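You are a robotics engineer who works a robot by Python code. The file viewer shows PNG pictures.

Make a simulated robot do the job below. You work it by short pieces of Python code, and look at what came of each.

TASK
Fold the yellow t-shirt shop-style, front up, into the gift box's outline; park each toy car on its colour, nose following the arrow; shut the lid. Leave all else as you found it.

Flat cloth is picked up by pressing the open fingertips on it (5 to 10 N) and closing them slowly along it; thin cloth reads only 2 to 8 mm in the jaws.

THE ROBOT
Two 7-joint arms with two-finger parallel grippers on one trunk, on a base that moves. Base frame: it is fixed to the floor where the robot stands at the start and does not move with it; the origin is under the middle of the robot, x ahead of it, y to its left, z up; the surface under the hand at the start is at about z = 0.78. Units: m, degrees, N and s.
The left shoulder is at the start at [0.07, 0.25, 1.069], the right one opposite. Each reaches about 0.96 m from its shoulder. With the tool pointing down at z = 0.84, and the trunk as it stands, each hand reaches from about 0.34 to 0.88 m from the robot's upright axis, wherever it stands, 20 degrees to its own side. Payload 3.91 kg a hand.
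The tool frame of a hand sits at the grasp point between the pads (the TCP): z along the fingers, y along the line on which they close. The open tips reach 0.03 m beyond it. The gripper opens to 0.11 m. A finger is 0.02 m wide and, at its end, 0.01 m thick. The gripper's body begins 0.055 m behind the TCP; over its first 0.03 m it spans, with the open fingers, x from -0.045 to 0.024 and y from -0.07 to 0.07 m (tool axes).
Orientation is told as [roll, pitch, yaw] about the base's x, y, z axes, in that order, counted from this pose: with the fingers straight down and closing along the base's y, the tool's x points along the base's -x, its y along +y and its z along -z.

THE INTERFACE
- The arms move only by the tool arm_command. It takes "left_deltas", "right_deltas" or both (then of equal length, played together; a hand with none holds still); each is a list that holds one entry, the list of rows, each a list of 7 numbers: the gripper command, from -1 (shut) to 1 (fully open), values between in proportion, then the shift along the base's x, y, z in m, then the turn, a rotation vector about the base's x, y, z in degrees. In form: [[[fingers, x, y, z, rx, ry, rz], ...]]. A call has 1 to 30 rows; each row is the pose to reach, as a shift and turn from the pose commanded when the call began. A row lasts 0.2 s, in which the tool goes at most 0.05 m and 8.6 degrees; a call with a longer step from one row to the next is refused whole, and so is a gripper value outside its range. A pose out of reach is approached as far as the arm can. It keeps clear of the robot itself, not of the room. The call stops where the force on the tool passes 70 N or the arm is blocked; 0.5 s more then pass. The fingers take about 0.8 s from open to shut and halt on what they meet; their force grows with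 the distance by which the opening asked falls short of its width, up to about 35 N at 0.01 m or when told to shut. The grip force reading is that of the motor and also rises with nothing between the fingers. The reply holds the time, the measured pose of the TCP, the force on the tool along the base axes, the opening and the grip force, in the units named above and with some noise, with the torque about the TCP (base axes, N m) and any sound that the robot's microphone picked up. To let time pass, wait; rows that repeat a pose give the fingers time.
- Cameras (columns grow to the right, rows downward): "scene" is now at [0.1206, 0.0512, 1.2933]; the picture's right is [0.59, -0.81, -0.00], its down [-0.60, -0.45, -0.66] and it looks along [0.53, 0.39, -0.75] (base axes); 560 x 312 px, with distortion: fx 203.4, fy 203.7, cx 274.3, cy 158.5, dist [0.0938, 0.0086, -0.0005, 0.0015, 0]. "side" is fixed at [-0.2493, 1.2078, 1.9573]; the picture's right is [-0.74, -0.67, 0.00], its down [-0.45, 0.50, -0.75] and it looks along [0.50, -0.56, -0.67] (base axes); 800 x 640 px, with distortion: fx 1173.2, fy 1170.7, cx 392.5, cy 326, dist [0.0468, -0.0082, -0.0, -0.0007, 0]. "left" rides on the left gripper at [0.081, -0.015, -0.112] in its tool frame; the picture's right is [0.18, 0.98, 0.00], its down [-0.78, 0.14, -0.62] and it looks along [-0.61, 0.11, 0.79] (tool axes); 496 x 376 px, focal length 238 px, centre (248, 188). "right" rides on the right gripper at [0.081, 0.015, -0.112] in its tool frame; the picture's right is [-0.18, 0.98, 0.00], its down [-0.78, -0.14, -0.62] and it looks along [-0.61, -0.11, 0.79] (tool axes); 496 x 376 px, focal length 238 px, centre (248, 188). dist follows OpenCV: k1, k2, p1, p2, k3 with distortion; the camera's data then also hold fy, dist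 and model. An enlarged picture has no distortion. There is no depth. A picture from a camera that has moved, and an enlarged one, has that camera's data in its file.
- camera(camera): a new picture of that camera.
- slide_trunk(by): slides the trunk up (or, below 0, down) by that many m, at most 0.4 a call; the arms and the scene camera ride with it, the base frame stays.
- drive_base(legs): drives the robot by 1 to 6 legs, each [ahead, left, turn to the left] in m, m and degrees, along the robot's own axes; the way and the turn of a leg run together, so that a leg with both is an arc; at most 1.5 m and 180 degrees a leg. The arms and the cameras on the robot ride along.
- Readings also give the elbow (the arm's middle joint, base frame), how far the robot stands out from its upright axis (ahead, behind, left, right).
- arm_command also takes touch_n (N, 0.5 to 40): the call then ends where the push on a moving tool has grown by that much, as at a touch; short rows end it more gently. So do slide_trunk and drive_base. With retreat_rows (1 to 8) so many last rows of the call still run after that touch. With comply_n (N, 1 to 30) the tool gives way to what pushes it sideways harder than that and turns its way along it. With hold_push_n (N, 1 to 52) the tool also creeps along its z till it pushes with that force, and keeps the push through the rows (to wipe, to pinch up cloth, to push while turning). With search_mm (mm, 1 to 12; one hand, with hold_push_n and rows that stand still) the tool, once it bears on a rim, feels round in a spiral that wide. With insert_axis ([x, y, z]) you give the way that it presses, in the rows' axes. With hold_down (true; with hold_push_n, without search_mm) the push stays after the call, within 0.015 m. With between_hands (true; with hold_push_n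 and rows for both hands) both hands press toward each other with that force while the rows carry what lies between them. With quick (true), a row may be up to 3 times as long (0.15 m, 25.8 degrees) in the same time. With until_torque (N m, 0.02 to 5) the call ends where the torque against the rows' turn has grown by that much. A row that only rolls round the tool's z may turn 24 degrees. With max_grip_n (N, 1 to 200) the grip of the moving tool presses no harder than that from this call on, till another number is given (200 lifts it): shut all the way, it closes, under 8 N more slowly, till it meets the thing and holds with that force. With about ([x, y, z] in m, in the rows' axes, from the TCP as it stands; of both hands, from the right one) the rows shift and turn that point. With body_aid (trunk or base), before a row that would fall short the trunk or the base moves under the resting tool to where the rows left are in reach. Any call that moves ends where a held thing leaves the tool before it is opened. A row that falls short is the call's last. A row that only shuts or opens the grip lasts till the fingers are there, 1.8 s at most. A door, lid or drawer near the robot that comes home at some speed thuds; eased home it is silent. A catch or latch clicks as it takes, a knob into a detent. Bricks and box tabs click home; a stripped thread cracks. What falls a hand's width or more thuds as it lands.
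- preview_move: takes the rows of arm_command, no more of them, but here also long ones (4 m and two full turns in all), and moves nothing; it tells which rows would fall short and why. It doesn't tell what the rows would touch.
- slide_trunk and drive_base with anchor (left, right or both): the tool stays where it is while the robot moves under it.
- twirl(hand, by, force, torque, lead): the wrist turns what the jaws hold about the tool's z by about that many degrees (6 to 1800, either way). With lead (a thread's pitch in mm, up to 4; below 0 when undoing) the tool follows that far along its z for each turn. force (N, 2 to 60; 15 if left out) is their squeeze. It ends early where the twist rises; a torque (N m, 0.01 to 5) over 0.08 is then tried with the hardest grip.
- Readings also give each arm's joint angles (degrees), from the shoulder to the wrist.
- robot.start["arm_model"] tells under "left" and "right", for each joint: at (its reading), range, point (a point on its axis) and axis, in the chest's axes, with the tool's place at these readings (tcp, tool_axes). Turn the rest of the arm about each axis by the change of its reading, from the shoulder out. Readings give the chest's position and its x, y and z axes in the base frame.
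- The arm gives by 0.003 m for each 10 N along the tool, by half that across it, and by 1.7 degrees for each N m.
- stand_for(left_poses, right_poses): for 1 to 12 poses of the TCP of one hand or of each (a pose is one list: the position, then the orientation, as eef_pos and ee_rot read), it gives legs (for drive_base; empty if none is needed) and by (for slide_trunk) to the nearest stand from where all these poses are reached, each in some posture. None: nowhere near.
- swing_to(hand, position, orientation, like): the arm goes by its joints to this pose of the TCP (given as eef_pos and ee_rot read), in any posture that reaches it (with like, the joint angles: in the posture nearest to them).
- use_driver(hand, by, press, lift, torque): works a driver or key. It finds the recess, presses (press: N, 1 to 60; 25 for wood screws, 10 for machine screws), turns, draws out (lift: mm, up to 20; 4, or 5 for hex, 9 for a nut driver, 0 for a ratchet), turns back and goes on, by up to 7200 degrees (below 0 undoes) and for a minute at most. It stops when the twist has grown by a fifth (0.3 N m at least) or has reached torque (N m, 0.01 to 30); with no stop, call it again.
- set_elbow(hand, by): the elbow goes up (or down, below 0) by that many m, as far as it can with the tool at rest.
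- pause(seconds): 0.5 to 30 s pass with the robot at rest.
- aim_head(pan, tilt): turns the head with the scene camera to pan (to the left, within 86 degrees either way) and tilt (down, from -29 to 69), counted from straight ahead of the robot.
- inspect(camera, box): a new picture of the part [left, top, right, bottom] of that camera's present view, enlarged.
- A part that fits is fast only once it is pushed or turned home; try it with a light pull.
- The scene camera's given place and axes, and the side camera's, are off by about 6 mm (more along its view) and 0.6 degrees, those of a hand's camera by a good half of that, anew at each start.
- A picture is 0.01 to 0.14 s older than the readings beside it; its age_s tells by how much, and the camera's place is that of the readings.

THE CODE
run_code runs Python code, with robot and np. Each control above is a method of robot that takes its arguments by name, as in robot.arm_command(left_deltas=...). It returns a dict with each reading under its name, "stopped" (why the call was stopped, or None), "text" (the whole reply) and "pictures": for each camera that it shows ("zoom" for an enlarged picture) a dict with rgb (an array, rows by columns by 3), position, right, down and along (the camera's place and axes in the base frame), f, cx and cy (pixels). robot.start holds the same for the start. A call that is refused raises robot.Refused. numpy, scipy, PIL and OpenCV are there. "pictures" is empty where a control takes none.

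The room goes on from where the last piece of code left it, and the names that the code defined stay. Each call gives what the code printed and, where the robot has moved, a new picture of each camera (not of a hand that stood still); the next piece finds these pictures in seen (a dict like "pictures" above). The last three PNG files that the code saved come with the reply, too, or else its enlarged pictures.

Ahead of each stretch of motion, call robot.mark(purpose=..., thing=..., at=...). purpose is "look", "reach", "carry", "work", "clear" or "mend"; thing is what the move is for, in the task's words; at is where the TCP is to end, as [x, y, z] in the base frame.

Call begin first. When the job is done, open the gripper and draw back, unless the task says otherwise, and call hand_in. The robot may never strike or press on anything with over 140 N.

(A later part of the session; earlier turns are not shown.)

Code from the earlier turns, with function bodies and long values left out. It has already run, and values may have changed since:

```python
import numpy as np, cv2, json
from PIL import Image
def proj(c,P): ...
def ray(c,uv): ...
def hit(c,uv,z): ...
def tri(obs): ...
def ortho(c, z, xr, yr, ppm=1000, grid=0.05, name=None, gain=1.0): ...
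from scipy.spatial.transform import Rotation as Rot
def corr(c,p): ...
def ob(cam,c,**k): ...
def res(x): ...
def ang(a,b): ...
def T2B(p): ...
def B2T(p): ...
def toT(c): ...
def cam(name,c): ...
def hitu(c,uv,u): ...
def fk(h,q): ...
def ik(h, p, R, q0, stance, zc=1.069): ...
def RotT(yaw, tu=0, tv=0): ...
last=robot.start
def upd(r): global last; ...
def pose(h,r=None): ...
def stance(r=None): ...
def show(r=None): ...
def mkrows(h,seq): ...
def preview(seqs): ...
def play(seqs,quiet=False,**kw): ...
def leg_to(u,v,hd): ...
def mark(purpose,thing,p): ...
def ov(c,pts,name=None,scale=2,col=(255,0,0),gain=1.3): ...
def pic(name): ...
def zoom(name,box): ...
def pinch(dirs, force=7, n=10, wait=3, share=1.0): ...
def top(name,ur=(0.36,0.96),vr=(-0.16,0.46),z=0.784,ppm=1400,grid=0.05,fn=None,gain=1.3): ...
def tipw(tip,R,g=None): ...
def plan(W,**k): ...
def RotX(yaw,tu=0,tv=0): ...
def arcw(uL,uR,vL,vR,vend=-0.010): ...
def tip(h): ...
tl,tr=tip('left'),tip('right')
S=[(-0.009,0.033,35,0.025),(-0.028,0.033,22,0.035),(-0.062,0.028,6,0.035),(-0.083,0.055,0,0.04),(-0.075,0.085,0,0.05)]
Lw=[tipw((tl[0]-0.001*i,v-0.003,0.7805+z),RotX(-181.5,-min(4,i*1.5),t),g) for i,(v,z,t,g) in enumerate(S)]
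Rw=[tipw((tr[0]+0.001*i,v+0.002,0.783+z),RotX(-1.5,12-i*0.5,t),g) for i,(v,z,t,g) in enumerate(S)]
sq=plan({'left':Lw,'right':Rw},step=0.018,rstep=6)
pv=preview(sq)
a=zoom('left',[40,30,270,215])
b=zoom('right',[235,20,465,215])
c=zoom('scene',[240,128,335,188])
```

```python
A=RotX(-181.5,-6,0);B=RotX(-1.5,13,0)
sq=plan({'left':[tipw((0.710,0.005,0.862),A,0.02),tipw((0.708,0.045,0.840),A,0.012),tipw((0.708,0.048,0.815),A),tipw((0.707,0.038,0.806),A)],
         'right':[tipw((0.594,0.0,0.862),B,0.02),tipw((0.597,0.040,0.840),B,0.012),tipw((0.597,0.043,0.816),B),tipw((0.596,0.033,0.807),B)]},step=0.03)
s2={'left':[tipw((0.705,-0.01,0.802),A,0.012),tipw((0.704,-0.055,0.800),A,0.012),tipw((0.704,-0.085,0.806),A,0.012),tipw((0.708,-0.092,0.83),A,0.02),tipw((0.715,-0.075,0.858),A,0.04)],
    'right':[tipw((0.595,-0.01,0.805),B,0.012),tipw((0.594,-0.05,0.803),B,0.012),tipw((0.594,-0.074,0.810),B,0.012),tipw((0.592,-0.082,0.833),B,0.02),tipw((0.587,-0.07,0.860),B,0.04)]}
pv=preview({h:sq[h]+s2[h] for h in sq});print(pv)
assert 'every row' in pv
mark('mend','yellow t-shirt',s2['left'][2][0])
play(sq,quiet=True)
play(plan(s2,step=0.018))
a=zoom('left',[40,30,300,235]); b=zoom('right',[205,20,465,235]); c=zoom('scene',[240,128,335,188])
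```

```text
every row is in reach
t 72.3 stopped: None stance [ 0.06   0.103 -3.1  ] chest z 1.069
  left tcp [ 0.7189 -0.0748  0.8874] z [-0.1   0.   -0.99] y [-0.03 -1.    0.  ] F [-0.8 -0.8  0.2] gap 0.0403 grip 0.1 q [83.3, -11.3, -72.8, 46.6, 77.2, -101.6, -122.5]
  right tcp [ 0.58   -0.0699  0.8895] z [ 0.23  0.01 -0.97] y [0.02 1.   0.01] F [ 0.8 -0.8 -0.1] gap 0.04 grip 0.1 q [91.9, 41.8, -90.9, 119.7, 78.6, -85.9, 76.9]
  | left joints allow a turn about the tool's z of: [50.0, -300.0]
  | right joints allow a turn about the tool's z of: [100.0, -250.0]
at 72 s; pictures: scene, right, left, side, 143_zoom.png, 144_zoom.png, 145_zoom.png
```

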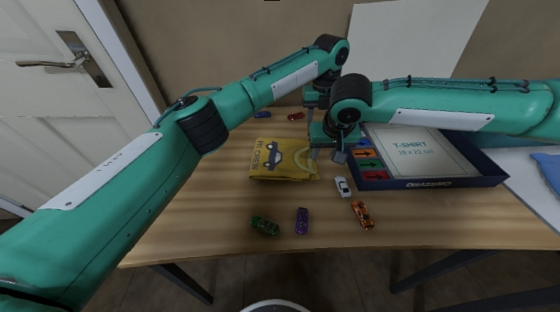

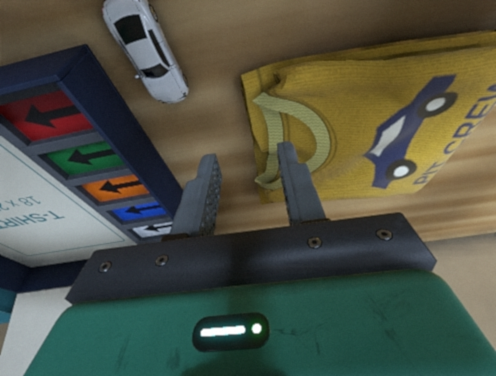

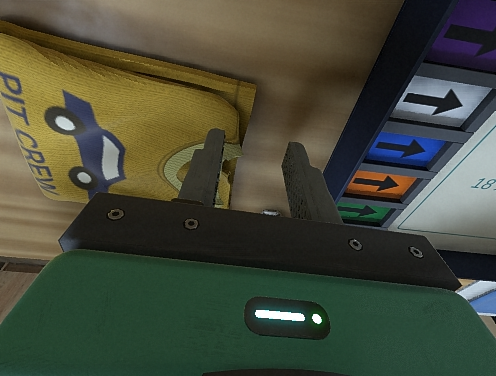

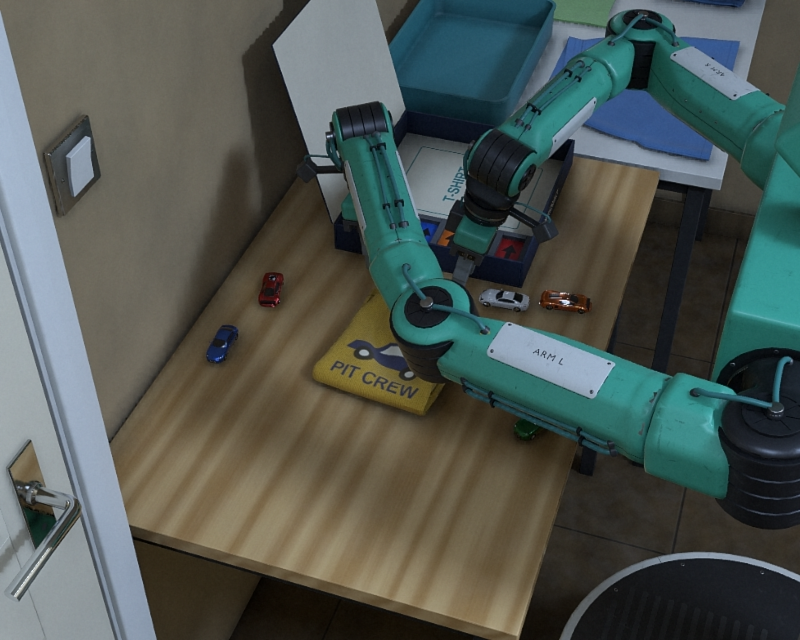

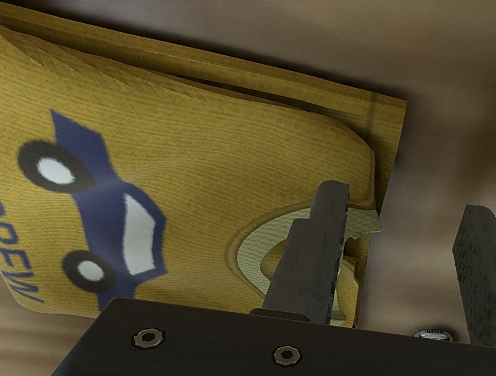

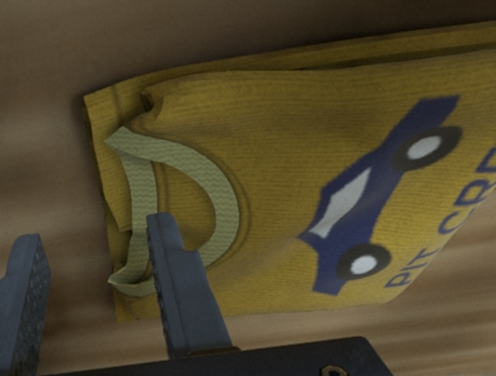

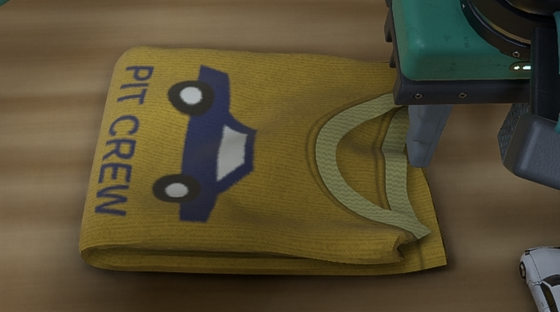

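```python
ims=[ortho(c,0.790,(0.52,0.78),(-0.12,0.18),ppm=1500,grid=0.02,gain=1.5),ortho(a,0.790,(0.52,0.78),(-0.12,0.18),ppm=1500,grid=0.02,gain=1.5),ortho(b,0.792,(0.52,0.78),(-0.12,0.18),ppm=1500,grid=0.02,gain=1.5)]
Image.fromarray(np.hstack(ims)).save('h.png')
for n,o in {'far wheel':[(a,(55,170)),(b,(364,265)),(c,(189,96))],'near wheel':[(a,(90,270)),(b,(424,148)),(c,(175,189))],
 'far collar tip':[(a,(382,229)),(b,(108,280))],'near collar tip':[(b,(104,141)),(c,(431,235))],'near sh':[(b,(145,92)),(c,(402,257))]}.items():
    print(n,tri(o))
print('hem near',hit(c,(446,266),0.784),hit(b,(82,96),0.786),'hem far',hit(a,(407,101),0.785),'far shoulder',hit(a,(372,150),0.795),hit(a,(335,122),0.795))
```

```text
far wheel (array([0.6897, 0.0798, 0.8124]), [0.0011, 0.0037, 0.0035])
near wheel (array([0.6182, 0.0915, 0.803 ]), [0.0016, 0.003, 0.0028])
far collar tip (array([ 0.6762, -0.0753,  0.806 ]), [0.0012, 0.0012])
near collar tip (array([ 0.6003, -0.0644,  0.7682]), [0.0027, 0.0027])
near sh (array([ 0.5722, -0.0398,  0.7832]), [0.0016, 0.0016])
hem near [ 0.5619 -0.0651  0.784 ] [ 0.5677 -0.0682  0.786 ] hem far [ 0.7349 -0.0772  0.785 ] far shoulder [ 0.7133 -0.0639  0.795 ] [ 0.7242 -0.0456  0.795 ]
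at 72 s; pictures: h.png
```

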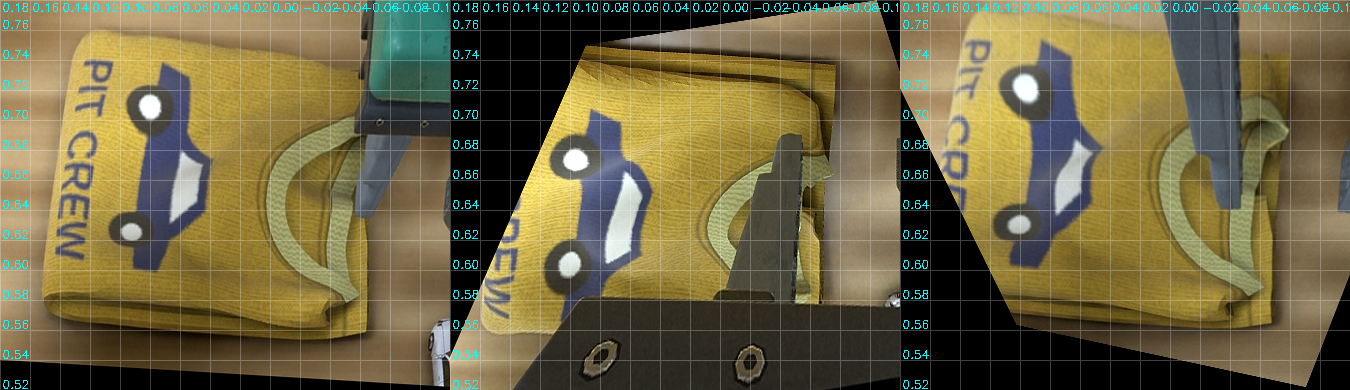

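```python
sd=pic('side'); sc=pic('scene')
print('white leg foot',hit(sd,(640,465),0.0),'wood leg foot',hit(sd,(587,472),0.0))
for zz in(0.70,0.74,0.78): print('white corner',zz,hit(sd,(722,182),zz))
zt=zoom('scene',[420,60,560,240])
st=(0.07,-0.17,-8)
qL=np.array(last['left_joint angles']);qR=np.array(last['right_joint angles'])
for h,(p,R,_) in [('left',tipw((0.712,-0.04,0.79),RotX(-183,-6,3))),('right',tipw((0.585,-0.03,0.79),RotX(-3,10,3))),
   ('left',tipw((0.712,0.05,1.0),RotX(-183,-6,3))),('right',tipw((0.585,0.06,1.0),RotX(-3,10,3))),
   ('left',tipw((0.57,-0.339,1.0),RotX(-90,0,-6))),('right',tipw((0.57,-0.466,1.0),RotX(90,0,10))),
   ('left',tipw((0.722,-0.339,0.79),RotX(-90,0,-6))),('right',tipw((0.722,-0.466,0.79),RotX(90,0,10))),
   ('left',tipw((0.90,0.10,0.785),RotX(-90))),('left',tipw((0.79,-0.23,0.80),RotX(-90))),('left',tipw((0.43,0.10,0.785),RotX(-90))),('right',tipw((0.445,-0.155,0.785),RotX(0))),('right',tipw((0.65,-0.23,0.80),RotX(90)))]:
    q,e,pts=ik(h,p,R,qL if h=='left' else qR,st)
    print('  ',h,p,np.round(q),round(e,1),'elbow',np.round(pts[3],2))
```

```text
white leg foot [ 0.3044 -0.5815  0.    ] wood leg foot [ 0.4098 -0.5244  0.    ]
white corner 0.7 [ 0.2627 -0.6746  0.7   ]
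white corner 0.74 [ 0.262  -0.6146  0.74  ]
white corner 0.78 [ 0.2613 -0.5545  0.78  ]
   left [ 0.7151 -0.0416  0.8198] [  72.   37.  -72.   88.   79. -102. -126.] 0.0 elbow [0.52 0.24 0.97]
   right [ 0.5798 -0.0315  0.8195] [ 84.  -8. -94.  85.  75. -83.  90.] 0.0 elbow [ 0.5  -0.41  1.03]
   left [0.7151 0.0484 1.0298] [  97.   46.  -78.   87.   97. -113. -131.] 0.0 elbow [0.49 0.3  1.11]
   right [0.5798 0.0585 1.0295] [111. -21. -90.  66. 102. -86.  83.] 3.2 elbow [ 0.46 -0.32  1.2 ]
   left [ 0.57   -0.3359  1.0298] [  84.    2.  -61.   90.   83. -113.    3.] 0.0 elbow [0.57 0.01 1.04]
   right [ 0.57   -0.4712  1.0295] [  93.   50.  -72.  106.  105. -102.  -39.] 0.0 elbow [ 0.33 -0.76  1.09]
   left [ 0.722  -0.3359  0.8198] [ 68.   0. -62.  64.  61. -98. -27.] 0.0 elbow [ 0.54 -0.    0.93]
   right [ 0.722  -0.4712  0.8195] [ 81.  35. -85.  77.  92. -83. -58.] 0.0 elbow [ 0.4  -0.69  1.02]
   left [0.9   0.1   0.815] [ 77.  29. -67.  42.  70. -92. -72.] 0.0 elbow [0.54 0.2  1.  ]
   left [ 0.79 -0.23  0.83] [  73.    8.  -64.   59.   64. -100.  -37.] 0.0 elbow [0.56 0.05 0.96]
   left [0.43  0.1   0.815] [ 65.  80. -78. 142.  80. -86. -20.] 14.6 elbow [0.31 0.44 1.04]
   right [ 0.445 -0.155  0.815] [ 83.   9. -95. 116.  82. -88. 100.] 0.0 elbow [ 0.49 -0.52  1.02]
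   right [ 0.65 -0.23  0.83] [ 86.  14. -93.  87.  87. -86. -24.] 0.0 elbow [ 0.48 -0.56  1.04]
at 72 s; pictures: 149_zoom.png
```

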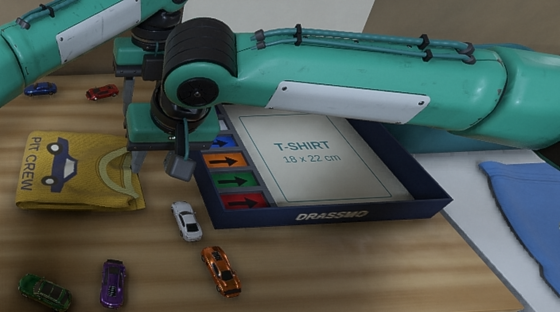

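```python
mark('reach','yellow t-shirt',(0.715,-0.04,0.82))
upd(robot.drive_base(legs=[leg_to(0.07,-0.15,-8)],anchor='both')); show()
print(B2T(last['left_elbow']),B2T(last['right_elbow']))
```

```text
t 78.1 stopped: None stance [ 0.072 -0.152 -7.9  ] chest z 1.0691
  left tcp [ 0.7181 -0.0729  0.8873] z [-0.11 -0.   -0.99] y [-0.03 -1.    0.  ] F [-0.4 -0.3  0.2] gap 0.0403 grip 0.0 q [75.6, 31.5, -66.9, 88.4, 82.2, -107.6, -119.6]
  right tcp [ 0.5797 -0.0678  0.8889] z [ 0.23  0.   -0.97] y [0.03 1.   0.01] F [ 0.6 -0.6 -0.2] gap 0.04 grip 0.2 q [91.1, -0.9, -90.1, 96.1, 77.8, -89.4, 91.0]
[0.5394 0.2295 0.99  ] [ 0.5078 -0.4391  1.0779]
at 78 s; pictures: scene, side
```

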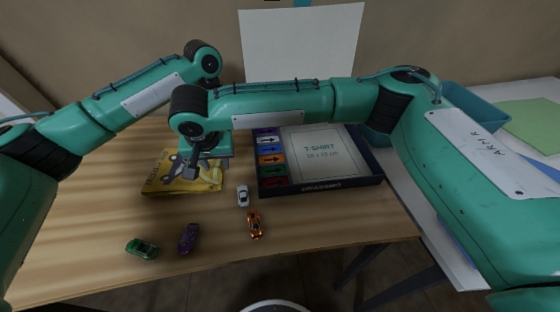

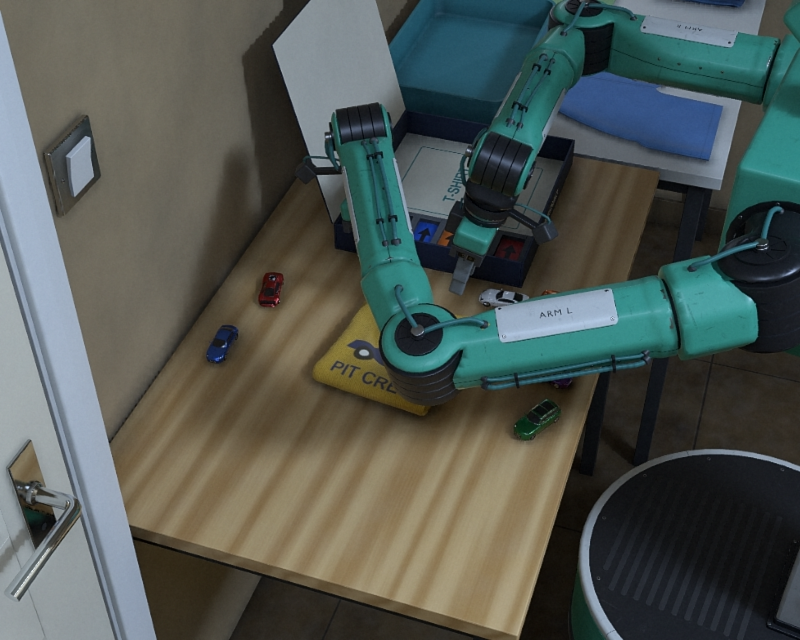

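```python
def pair(cu,cv,z,rot,half=0.0635,oL=6,oR=8,lean=0,g=0,dz=0.0025):
    # fingertips of both hands about the centre (cu,cv); rot=0: left far, right near; rot=90: left on the left
    Rz=Rot.from_euler('z',rot,degrees=True).as_matrix(); e=Rz@np.array([1.,0,0]); c=np.array([cu,cv,z])
    return tipw(c+half*e,Rz@RotX(-180,-oL,lean),g), tipw(c-half*e+(0,0,dz),Rz@RotX(0,oR,lean),g)
def both(ps): return {'left':[p[0] for p in ps],'right':[p[1] for p in ps]}
path=[pair(0.6485,-0.036,0.83,-3,lean=3,g=0.045),pair(0.6485,-0.036,0.79,-3,lean=3,g=0.045),pair(0.65,0.0,0.84,-3),pair(0.652,0.06,0.93,-3),pair(0.64,0.05,1.0,5),
      pair(0.61,-0.1,1.015,35),pair(0.585,-0.28,1.015,70),pair(0.575,-0.402,1.0,90),pair(0.575,-0.402,0.95,90),pair(0.66,-0.402,0.87,90),pair(0.722,-0.402,0.795,90)]
print(preview(both(path)))
sq=plan(both([pair(0.6485,-0.04,0.845,-3,lean=3,g=0.045),pair(0.6485,-0.036,0.825,-3,lean=3,g=0.045)]),step=0.02)
mark('reach','yellow t-shirt',sq['left'][-1][0])
play(sq)
a=ortho(pic('left'),0.792,(0.62,0.80),(-0.12,0.06),ppm=2700,grid=0.02,gain=1.4)
b=ortho(pic('right'),0.794,(0.50,0.68),(-0.12,0.06),ppm=2700,grid=0.02,gain=1.4)
Image.fromarray(np.hstack([a,b])).save('h.png')
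```

```text
every row is in reach
t 80.3 stopped: None stance [ 0.072 -0.152 -7.9  ] chest z 1.0699
  left tcp [ 0.7145 -0.0446  0.8545] z [-0.1   0.06 -0.99] y [-0.05 -1.   -0.06] F [-0.2 -0.6  0.3] gap 0.0434 grip 0.1 q [79.5, 35.8, -78.2, 90.3, 84.7, -101.4, -121.3]
  right tcp [ 0.5803 -0.0362  0.8571] z [ 0.14  0.05 -0.99] y [0.05 1.   0.05] F [ 0.4 -0.2  0. ] gap 0.0439 grip 0.0 q [87.0, -4.5, -90.4, 90.0, 78.7, -86.8, 90.3]
  | left joints allow a turn about the tool's z of: [50.0, -290.0]
  | right joints allow a turn about the tool's z of: [90.0, -260.0]
at 80 s; pictures: scene, right, left, side, h.png
```

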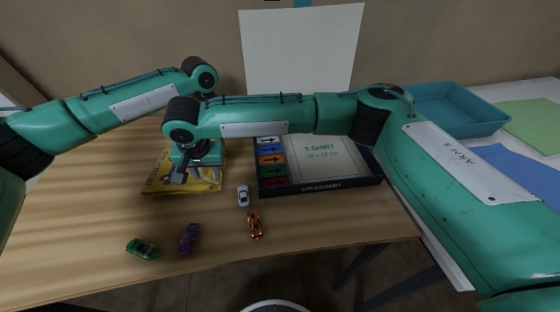

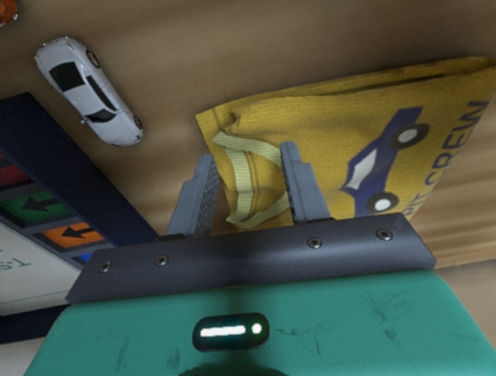

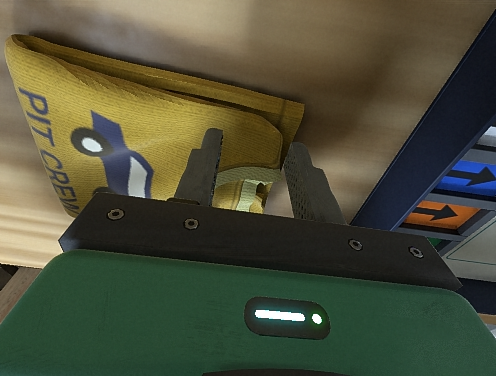

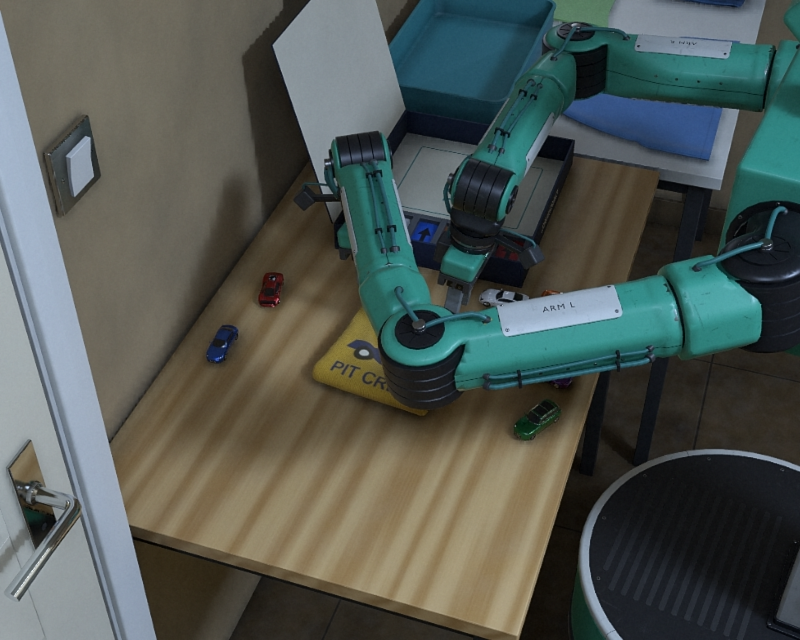

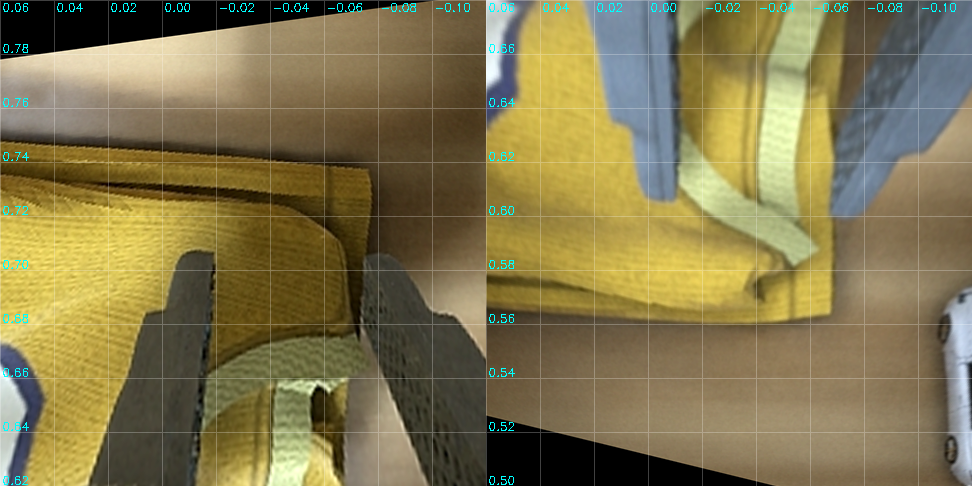

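```python
mark('reach','yellow t-shirt',(0.714,-0.042,0.82))
play(both([pair(0.6475,-0.0365,z,-3,lean=3,g=0.046) for z in(0.815,0.805,0.797,0.792,0.788,0.784)]),touch_n=3)
mark('work','yellow t-shirt',(0.715,-0.024,0.82))
pinch({'left':(0.052,1,0),'right':(0.052,1,0)},n=11,force=8,share=0.85)
a=zoom('left',[150,60,360,240]); b=zoom('right',[150,60,360,240])
Image.fromarray(np.hstack([a['rgb'],b['rgb']])).save('h.png')
c=zoom('scene',[130,135,245,205])
Image.fromarray(c['rgb']).save('h2.png')
```

```text
t 82.7 stopped: stopped in row 6 (right hand): the force on the tool changed by as much as was asked; the commanded pose now lies on the row's line, as far along as the tool got stance [ 0.072 -0.152 -7.9  ] chest z 1.0699
  left tcp [ 0.7132 -0.0412  0.8181] z [-0.1   0.06 -0.99] y [-0.05 -1.   -0.06] F [ 0.3 -0.1  1.7] gap 0.0464 grip 0.1 q [76.5, 36.1, -79.1, 90.0, 82.3, -98.6, -122.1]
  right tcp [ 0.5799 -0.0345  0.8215] z [ 0.14  0.04 -0.99] y [0.05 1.   0.05] F [ 0.2 -0.5  2.3] gap 0.047 grip 0.2 q [84.0, -4.8, -92.6, 89.2, 75.9, -84.8, 90.2]
  | left joints allow a turn about the tool's z of: [50.0, -300.0]
  | right joints allow a turn about the tool's z of: [100.0, -260.0]
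  | stopped in row 6 (right hand): the force on the tool changed by as much as was asked; the commanded pose now lies on the row's line, as far along as the tool got
t 85.9 stopped: None stance [ 0.072 -0.152 -7.9  ] chest z 1.0699
  left tcp [ 0.7143 -0.0254  0.8166] z [-0.1   0.05 -0.99] y [-0.06 -1.   -0.04] F [-0.9 -3.1  9. ] gap 0.0088 grip 15.1 q [76.0, 38.2, -78.6, 90.5, 82.3, -97.9, -124.1]
  right tcp [ 0.5819 -0.0184  0.8209] z [ 0.15  0.05 -0.99] y [0.05 1.   0.06] F [-0.1 -1.9  6.6] gap 0.0068 grip 11.4 q [83.7, -7.2, -92.5, 86.4, 75.4, -84.7, 89.7]
  | left joints allow a turn about the tool's z of: [40.0, -300.0]
  | right joints allow a turn about the tool's z of: [100.0, -260.0]
at 86 s; pictures: scene, right, left, side, h.png, h2.png
```

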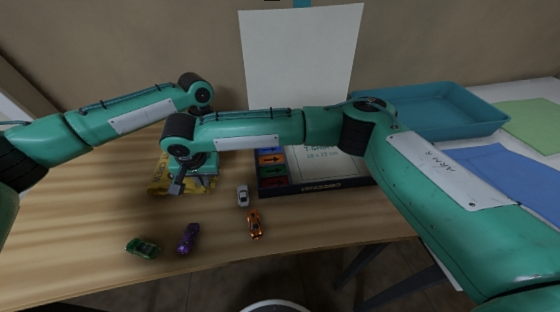

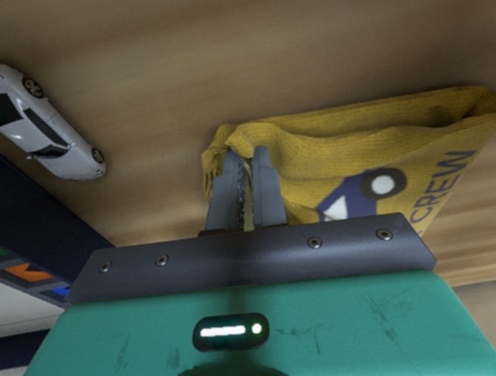

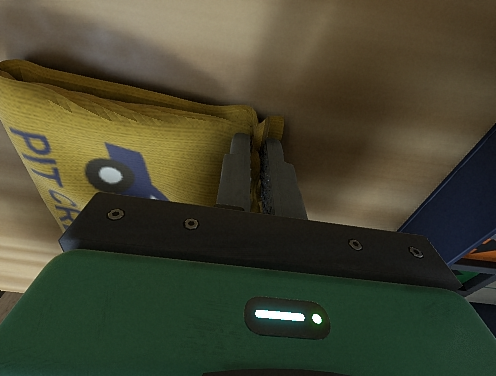

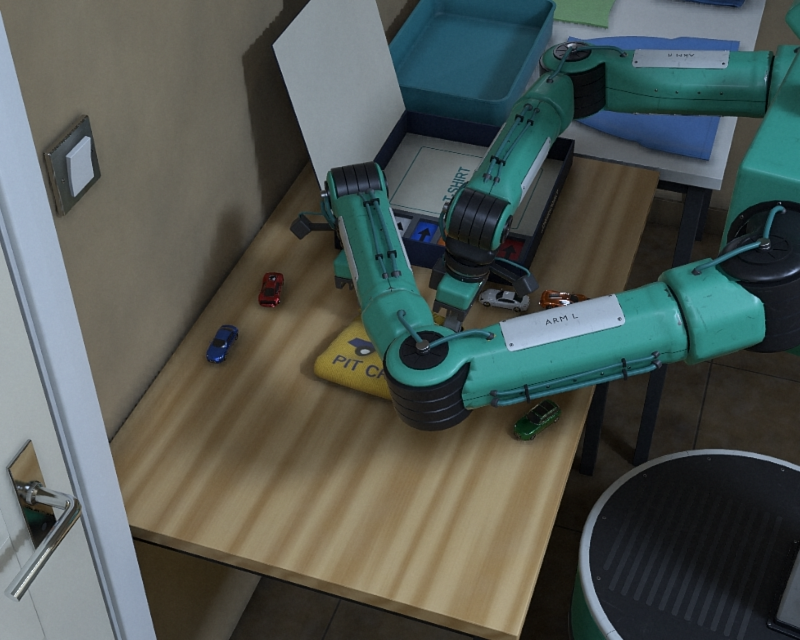

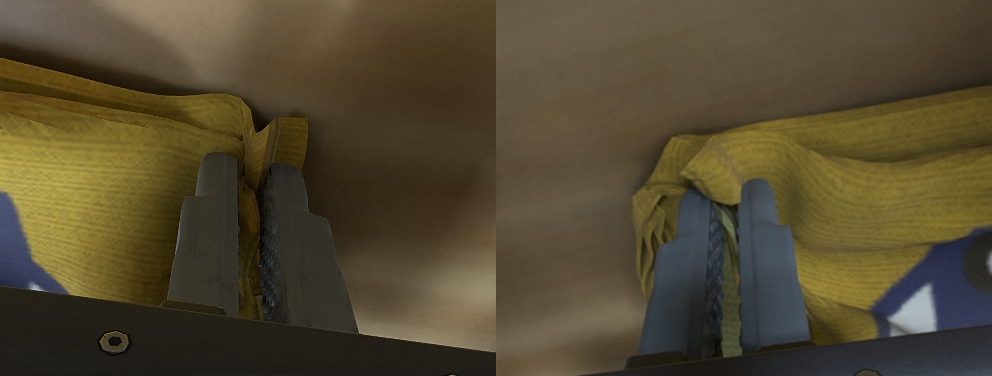

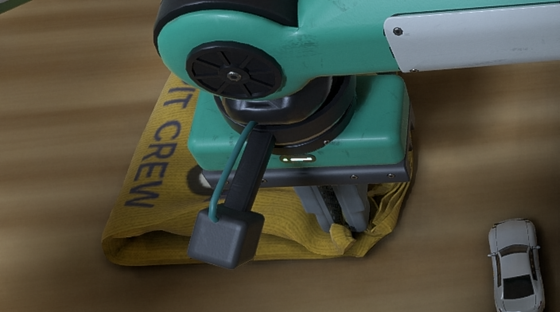

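```python
tl,tr=tip('left'),tip('right'); print(tl,tr,np.linalg.norm((tl-tr)[:2]))
cu,cv=(tl+tr)[:2]/2; HALF=np.linalg.norm((tl-tr)[:2])/2
sq=plan(both([pair(cu,cv+0.001,0.80,-3,HALF,lean=2),pair(cu+0.001,cv+0.012,0.83,-3,HALF,lean=0),pair(cu+0.002,cv+0.025,0.855,-3,HALF,lean=0)]),step=0.018)
mark('carry','yellow t-shirt',pair(0.722,-0.402,0.795,90)[0][0])
play(sq)
a=zoom('left',[60,40,380,260]); b=zoom('right',[120,40,440,260])
Image.fromarray(np.hstack([a['rgb'],b['rgb']])).save('h.png')
c=zoom('scene',[130,135,245,205])
Image.fromarray(c['rgb']).save('h2.png')
```

```text
[ 0.7113 -0.0239  0.7868] [ 0.5863 -0.017   0.7913] 0.12522064972798694
t 87.6 stopped: None stance [ 0.072 -0.152 -7.9  ] chest z 1.0698
  left tcp [0.7167 0.0021 0.8816] z [-0.11  0.01 -0.99] y [-0.05 -1.   -0.01] F [-1.  -0.1  0.2] gap 0.0086 grip 14.1 q [79.7, 41.8, -74.4, 92.0, 87.2, -102.7, -125.6]
  right tcp [0.5841 0.0091 0.8842] z [ 0.14 -0.01 -0.99] y [ 0.06  1.   -0.  ] F [ 0.2 -0.1 -0.1] gap 0.0061 grip 8.9 q [88.7, -12.7, -87.9, 80.6, 80.3, -92.1, 88.5]
  | left joints allow a turn about the tool's z of: [40.0, -300.0]
  | right joints allow a turn about the tool's z of: [90.0, -260.0]
at 88 s; pictures: scene, right, left, side, h.png, h2.png
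```

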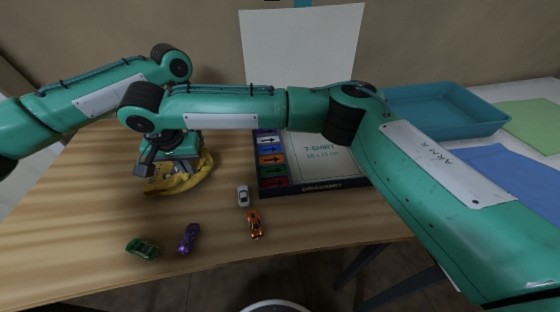

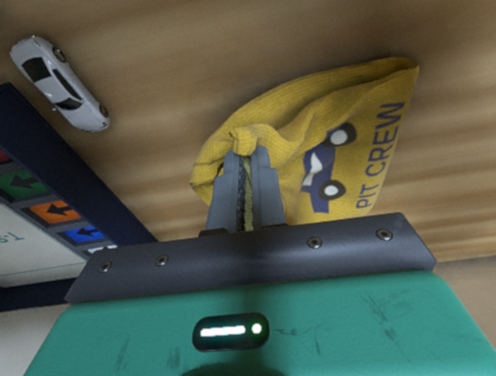

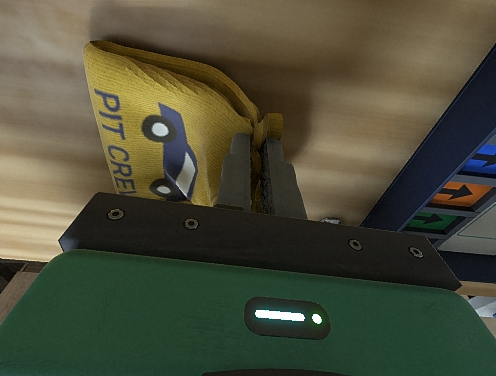

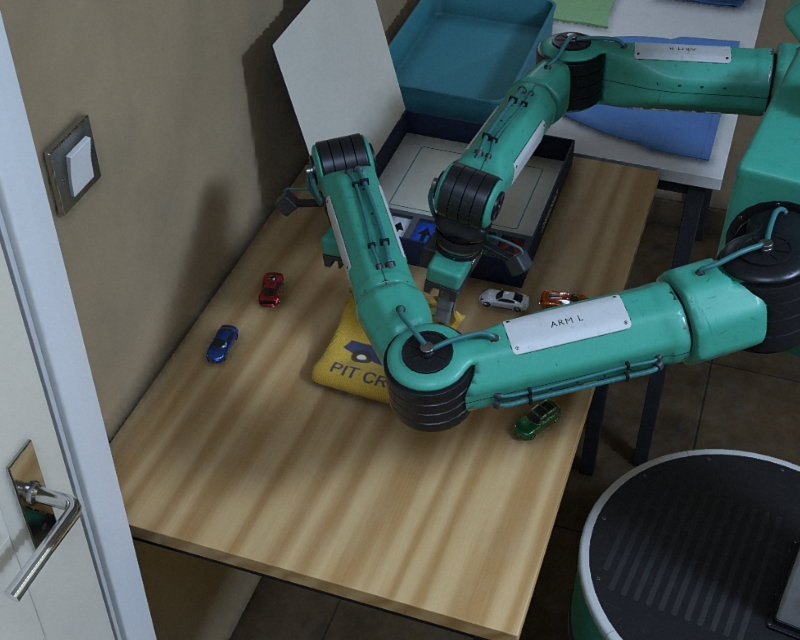

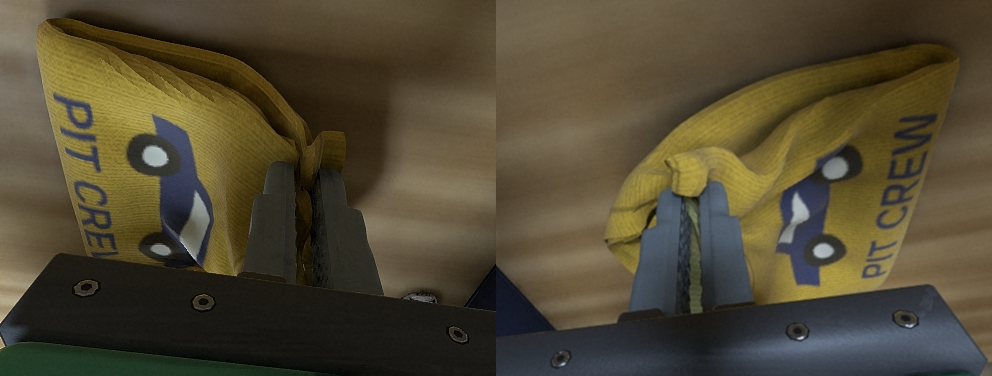

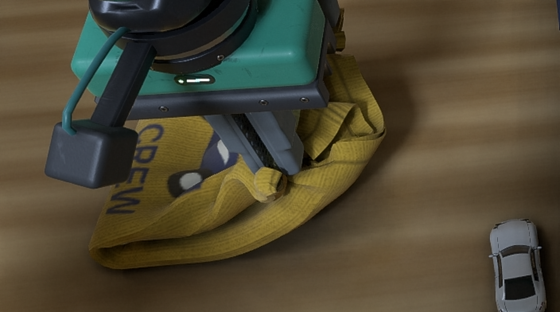

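```python
b=zoom('right',[170,90,330,215]); c=zoom('scene',[160,145,230,195]); s=zoom('side',[395,255,495,345])
print(tri([(b,(62,280)),(c,(435,125))]))
```

```text
(array([ 0.6352, -0.0622,  0.8149]), [0.0022, 0.0022])
at 88 s; pictures: 168_zoom.png, 169_zoom.png, 170_zoom.png
```

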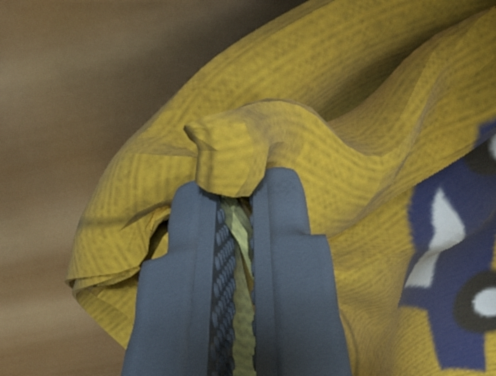

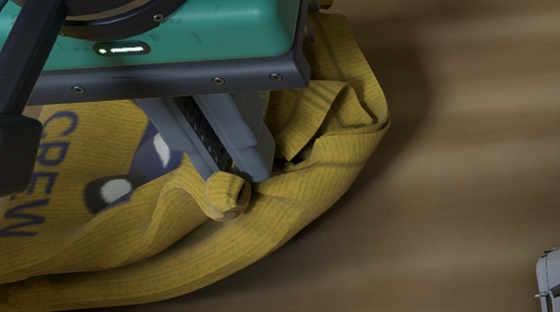

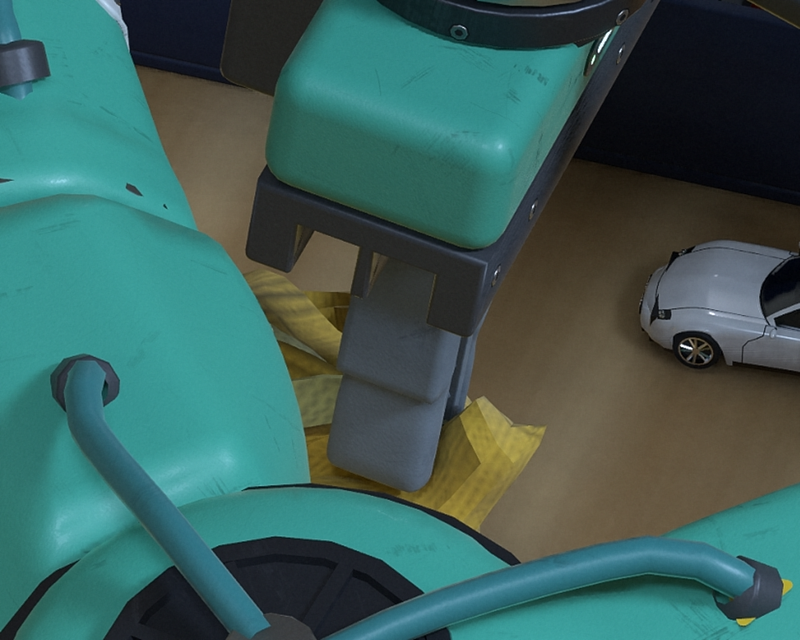

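```python
sq=plan(both([pair(0.652,0.042,0.90,-3,HALF),pair(0.649,0.052,0.955,0,HALF),pair(0.638,0.03,1.0,10,HALF),pair(0.625,-0.02,1.012,22,HALF)]),step=0.02,rstep=4)
pv=preview(sq);print(len(sq['left']),pv)
assert 'every row' in pv
play(sq)
c=zoom('scene',[120,70,270,200]); s=zoom('side',[280,150,520,400]); b=zoom('right',[120,40,440,260])
```

```text
14 every row is in reach
t 90.9 stopped: None stance [ 0.072 -0.152 -7.9  ] chest z 1.0703
  left tcp [0.6852 0.0052 1.041 ] z [-0.1  -0.04 -0.99] y [ 0.38 -0.93 -0.  ] F [-0.7 -0.4  0.2] gap 0.0083 grip 13.4 q [103.9, 44.6, -85.4, 94.5, 107.0, -104.3, -97.3]
  right tcp [ 0.5627 -0.0446  1.0436] z [ 0.13  0.05 -0.99] y [-0.37  0.93  0.  ] F [ 0.4  0.  -0.3] gap 0.0047 grip 35.3 q [101.3, -4.2, -77.0, 88.9, 93.7, -98.8, 64.6]
  | left joints allow a turn about the tool's z of: [70.0, -290.0]
  | right joints allow a turn about the tool's z of: [110.0, -230.0]
at 91 s; pictures: scene, right, left, side, 173_zoom.png, 174_zoom.png, 175_zoom.png
```

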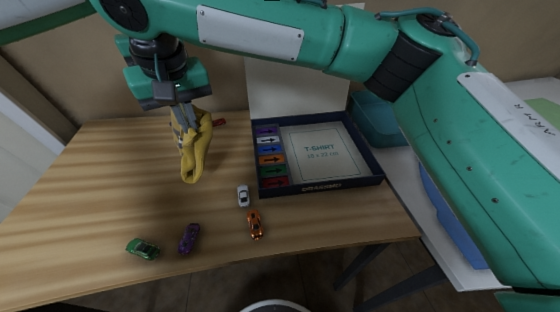

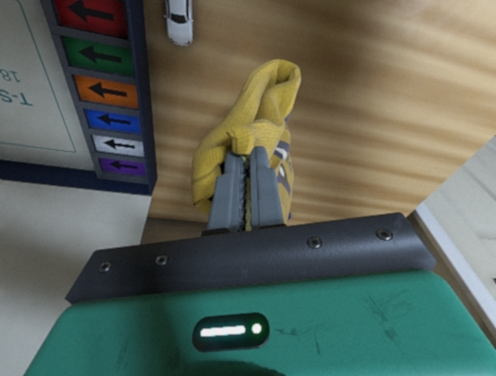

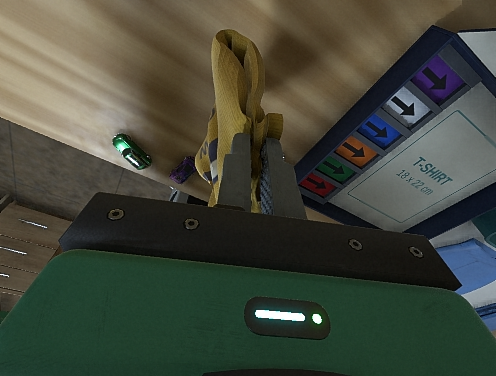

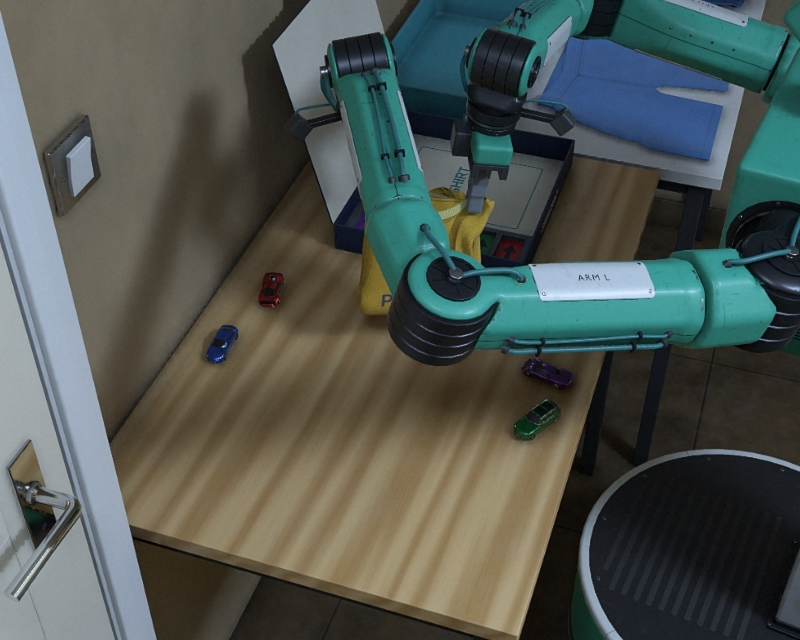

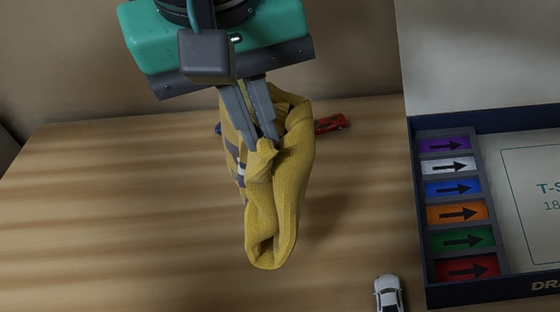

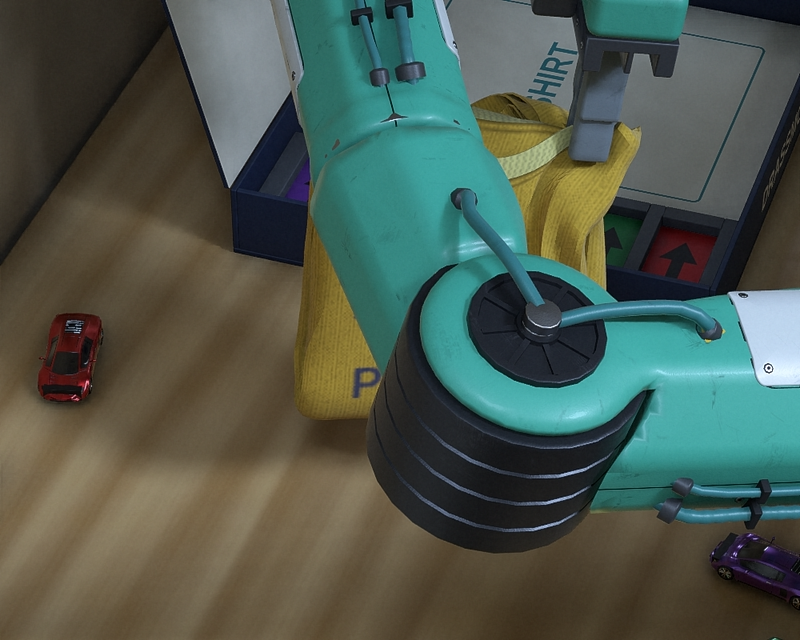

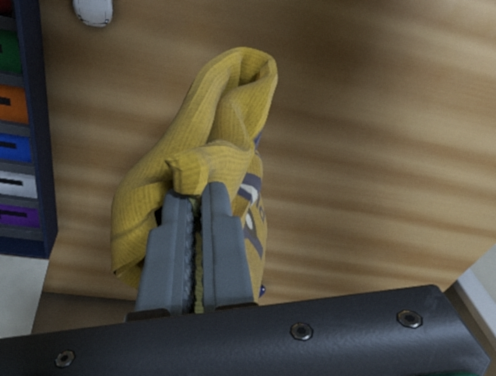

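```python
a=pic('left')
print('near bottom',tri([(c,(268,270)),(b,(255,47))]),'far bottom',tri([(a,(226,30)),(s,(303,417))]))
sq=plan(both([pair(0.605,-0.13,1.03,42,HALF),pair(0.585,-0.28,1.03,70,HALF),pair(0.572,-0.385,1.015,88,HALF),pair(0.570,-0.402,0.995,90,HALF)]),step=0.024,rstep=4.5)
pv=preview(sq);print(len(sq['left']),pv)
assert 'every row' in pv
mark('carry','yellow t-shirt',pair(0.722,-0.402,0.795,90)[0][0])
play(sq)
c=zoom('scene',[240,60,410,210]); s=zoom('side',[380,40,640,290])
```

```text
near bottom (array([ 0.5491, -0.    ,  0.8513]), [0.0005, 0.0005]) far bottom (array([0.7022, 0.0491, 0.8583]), [0.0038, 0.0038])
20 every row is in reach
t 97.4 stopped: None stance [ 0.072 -0.152 -7.9  ] chest z 1.0691
  left tcp [ 0.5706 -0.336   1.0253] z [ 0.   -0.1  -0.99] y [1. 0. 0.] F [-0.4 -0.4 -0.2] gap 0.0076 grip 10.4 q [110.3, 6.1, -92.1, 89.2, 110.0, -84.3, 0.4]
  right tcp [ 0.5698 -0.4687  1.027 ] z [ 0.    0.14 -0.99] y [-1.  0. -0.] F [ 0.2  0.1 -0.5] gap 0.0041 grip 34.9 q [92.7, 51.8, -70.4, 107.7, 103.6, -103.6, -38.4]
  | left joints allow a turn about the tool's z of: [170.0, -200.0]
  | right joints allow a turn about the tool's z of: [210.0, -130.0]
at 98 s; pictures: scene, right, left, side, 180_zoom.png, 181_zoom.png
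```

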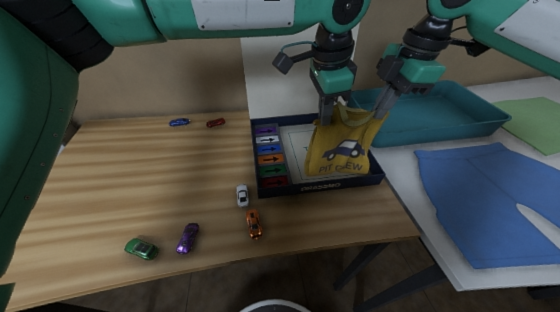

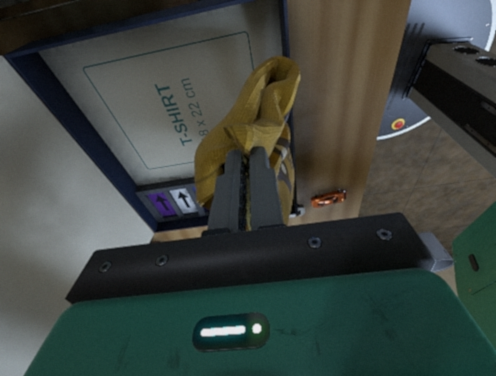

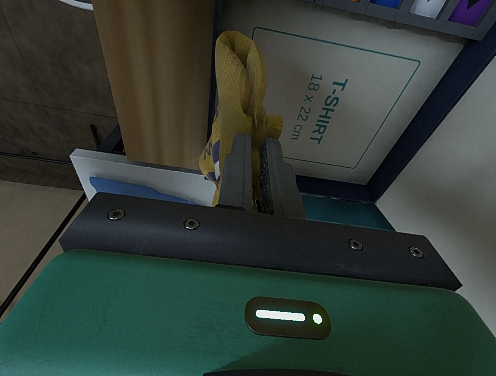

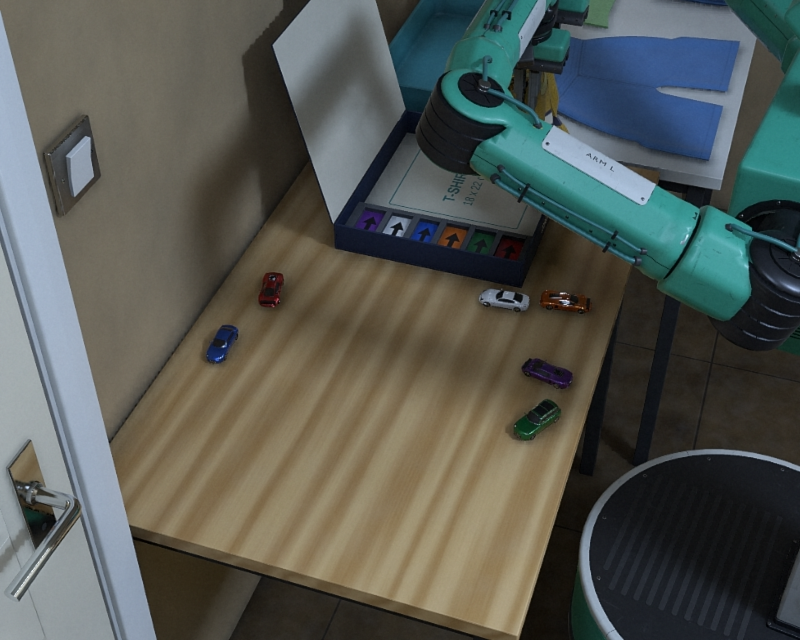

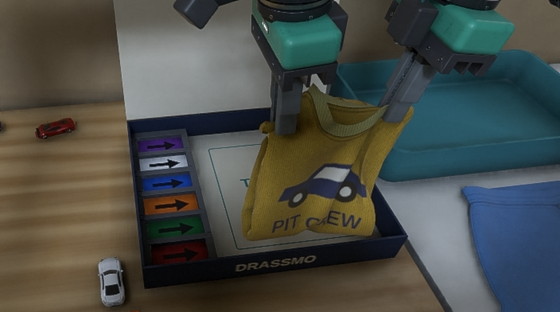

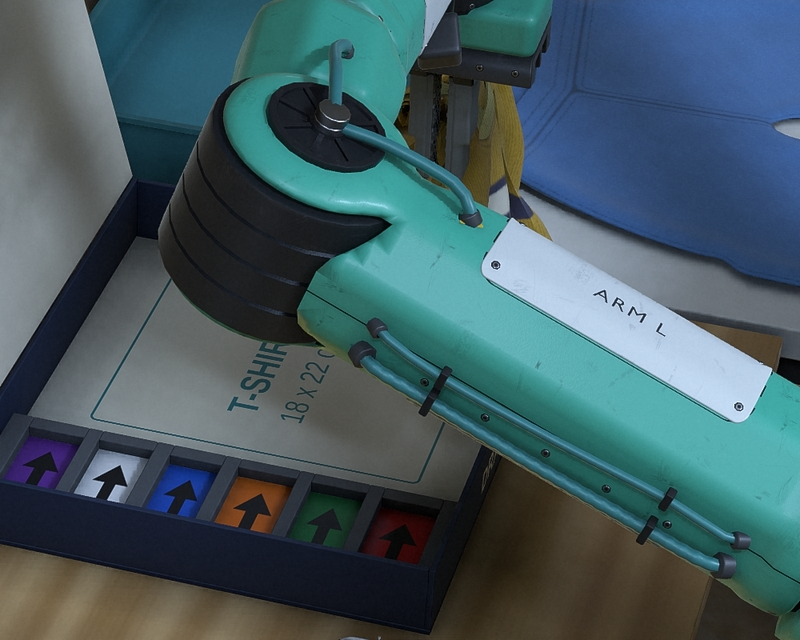

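```python
a=pic('left');b=pic('right')
ims=[ortho(a,0.785,(0.49,0.85),(-0.56,-0.24),ppm=1400,grid=0.02,gain=1.8),ortho(b,0.787,(0.49,0.85),(-0.56,-0.24),ppm=1400,grid=0.02,gain=1.5),ortho(c,0.785,(0.49,0.85),(-0.56,-0.24),ppm=1400,grid=0.02,gain=1.5)]
Image.fromarray(np.hstack(ims)).save('h.png')
print('left bottom',tri([(a,(233,31)),(c,(247,239))]),'right bottom',tri([(b,(284,57)),(c,(373,233))]))
for n,cc,uv,z in[('L nearleft',a,(253,26),0.785),('L farleft',a,(423,59),0.785),('L farright',a,(357,168),0.785),('R nearright',b,(247,31),0.787),('R farright',b,(81,66),0.787),('R farleft',b,(148,169),0.787)]: print(n,hit(cc,uv,z))
c2=zoom('scene',[295,90,395,185]); Image.fromarray(cv2.resize(c2['rgb'],None,fx=1.7,fy=1.7,interpolation=cv2.INTER_CUBIC)).save('h2.png')
```

```text
left bottom (array([ 0.5426, -0.3062,  0.8315]), [0.0051, 0.0051]) right bottom (array([ 0.5227, -0.4726,  0.8439]), [0.0041, 0.0041])
L nearleft [ 0.5646 -0.3007  0.785 ]
L farleft [ 0.7889 -0.2962  0.785 ]
L farright [ 0.7937 -0.4806  0.785 ]
R nearright [ 0.5623 -0.4884  0.787 ]
R farright [ 0.7848 -0.4898  0.787 ]
R farleft [ 0.7845 -0.3051  0.787 ]
at 101 s; pictures: h.png, h2.png
```

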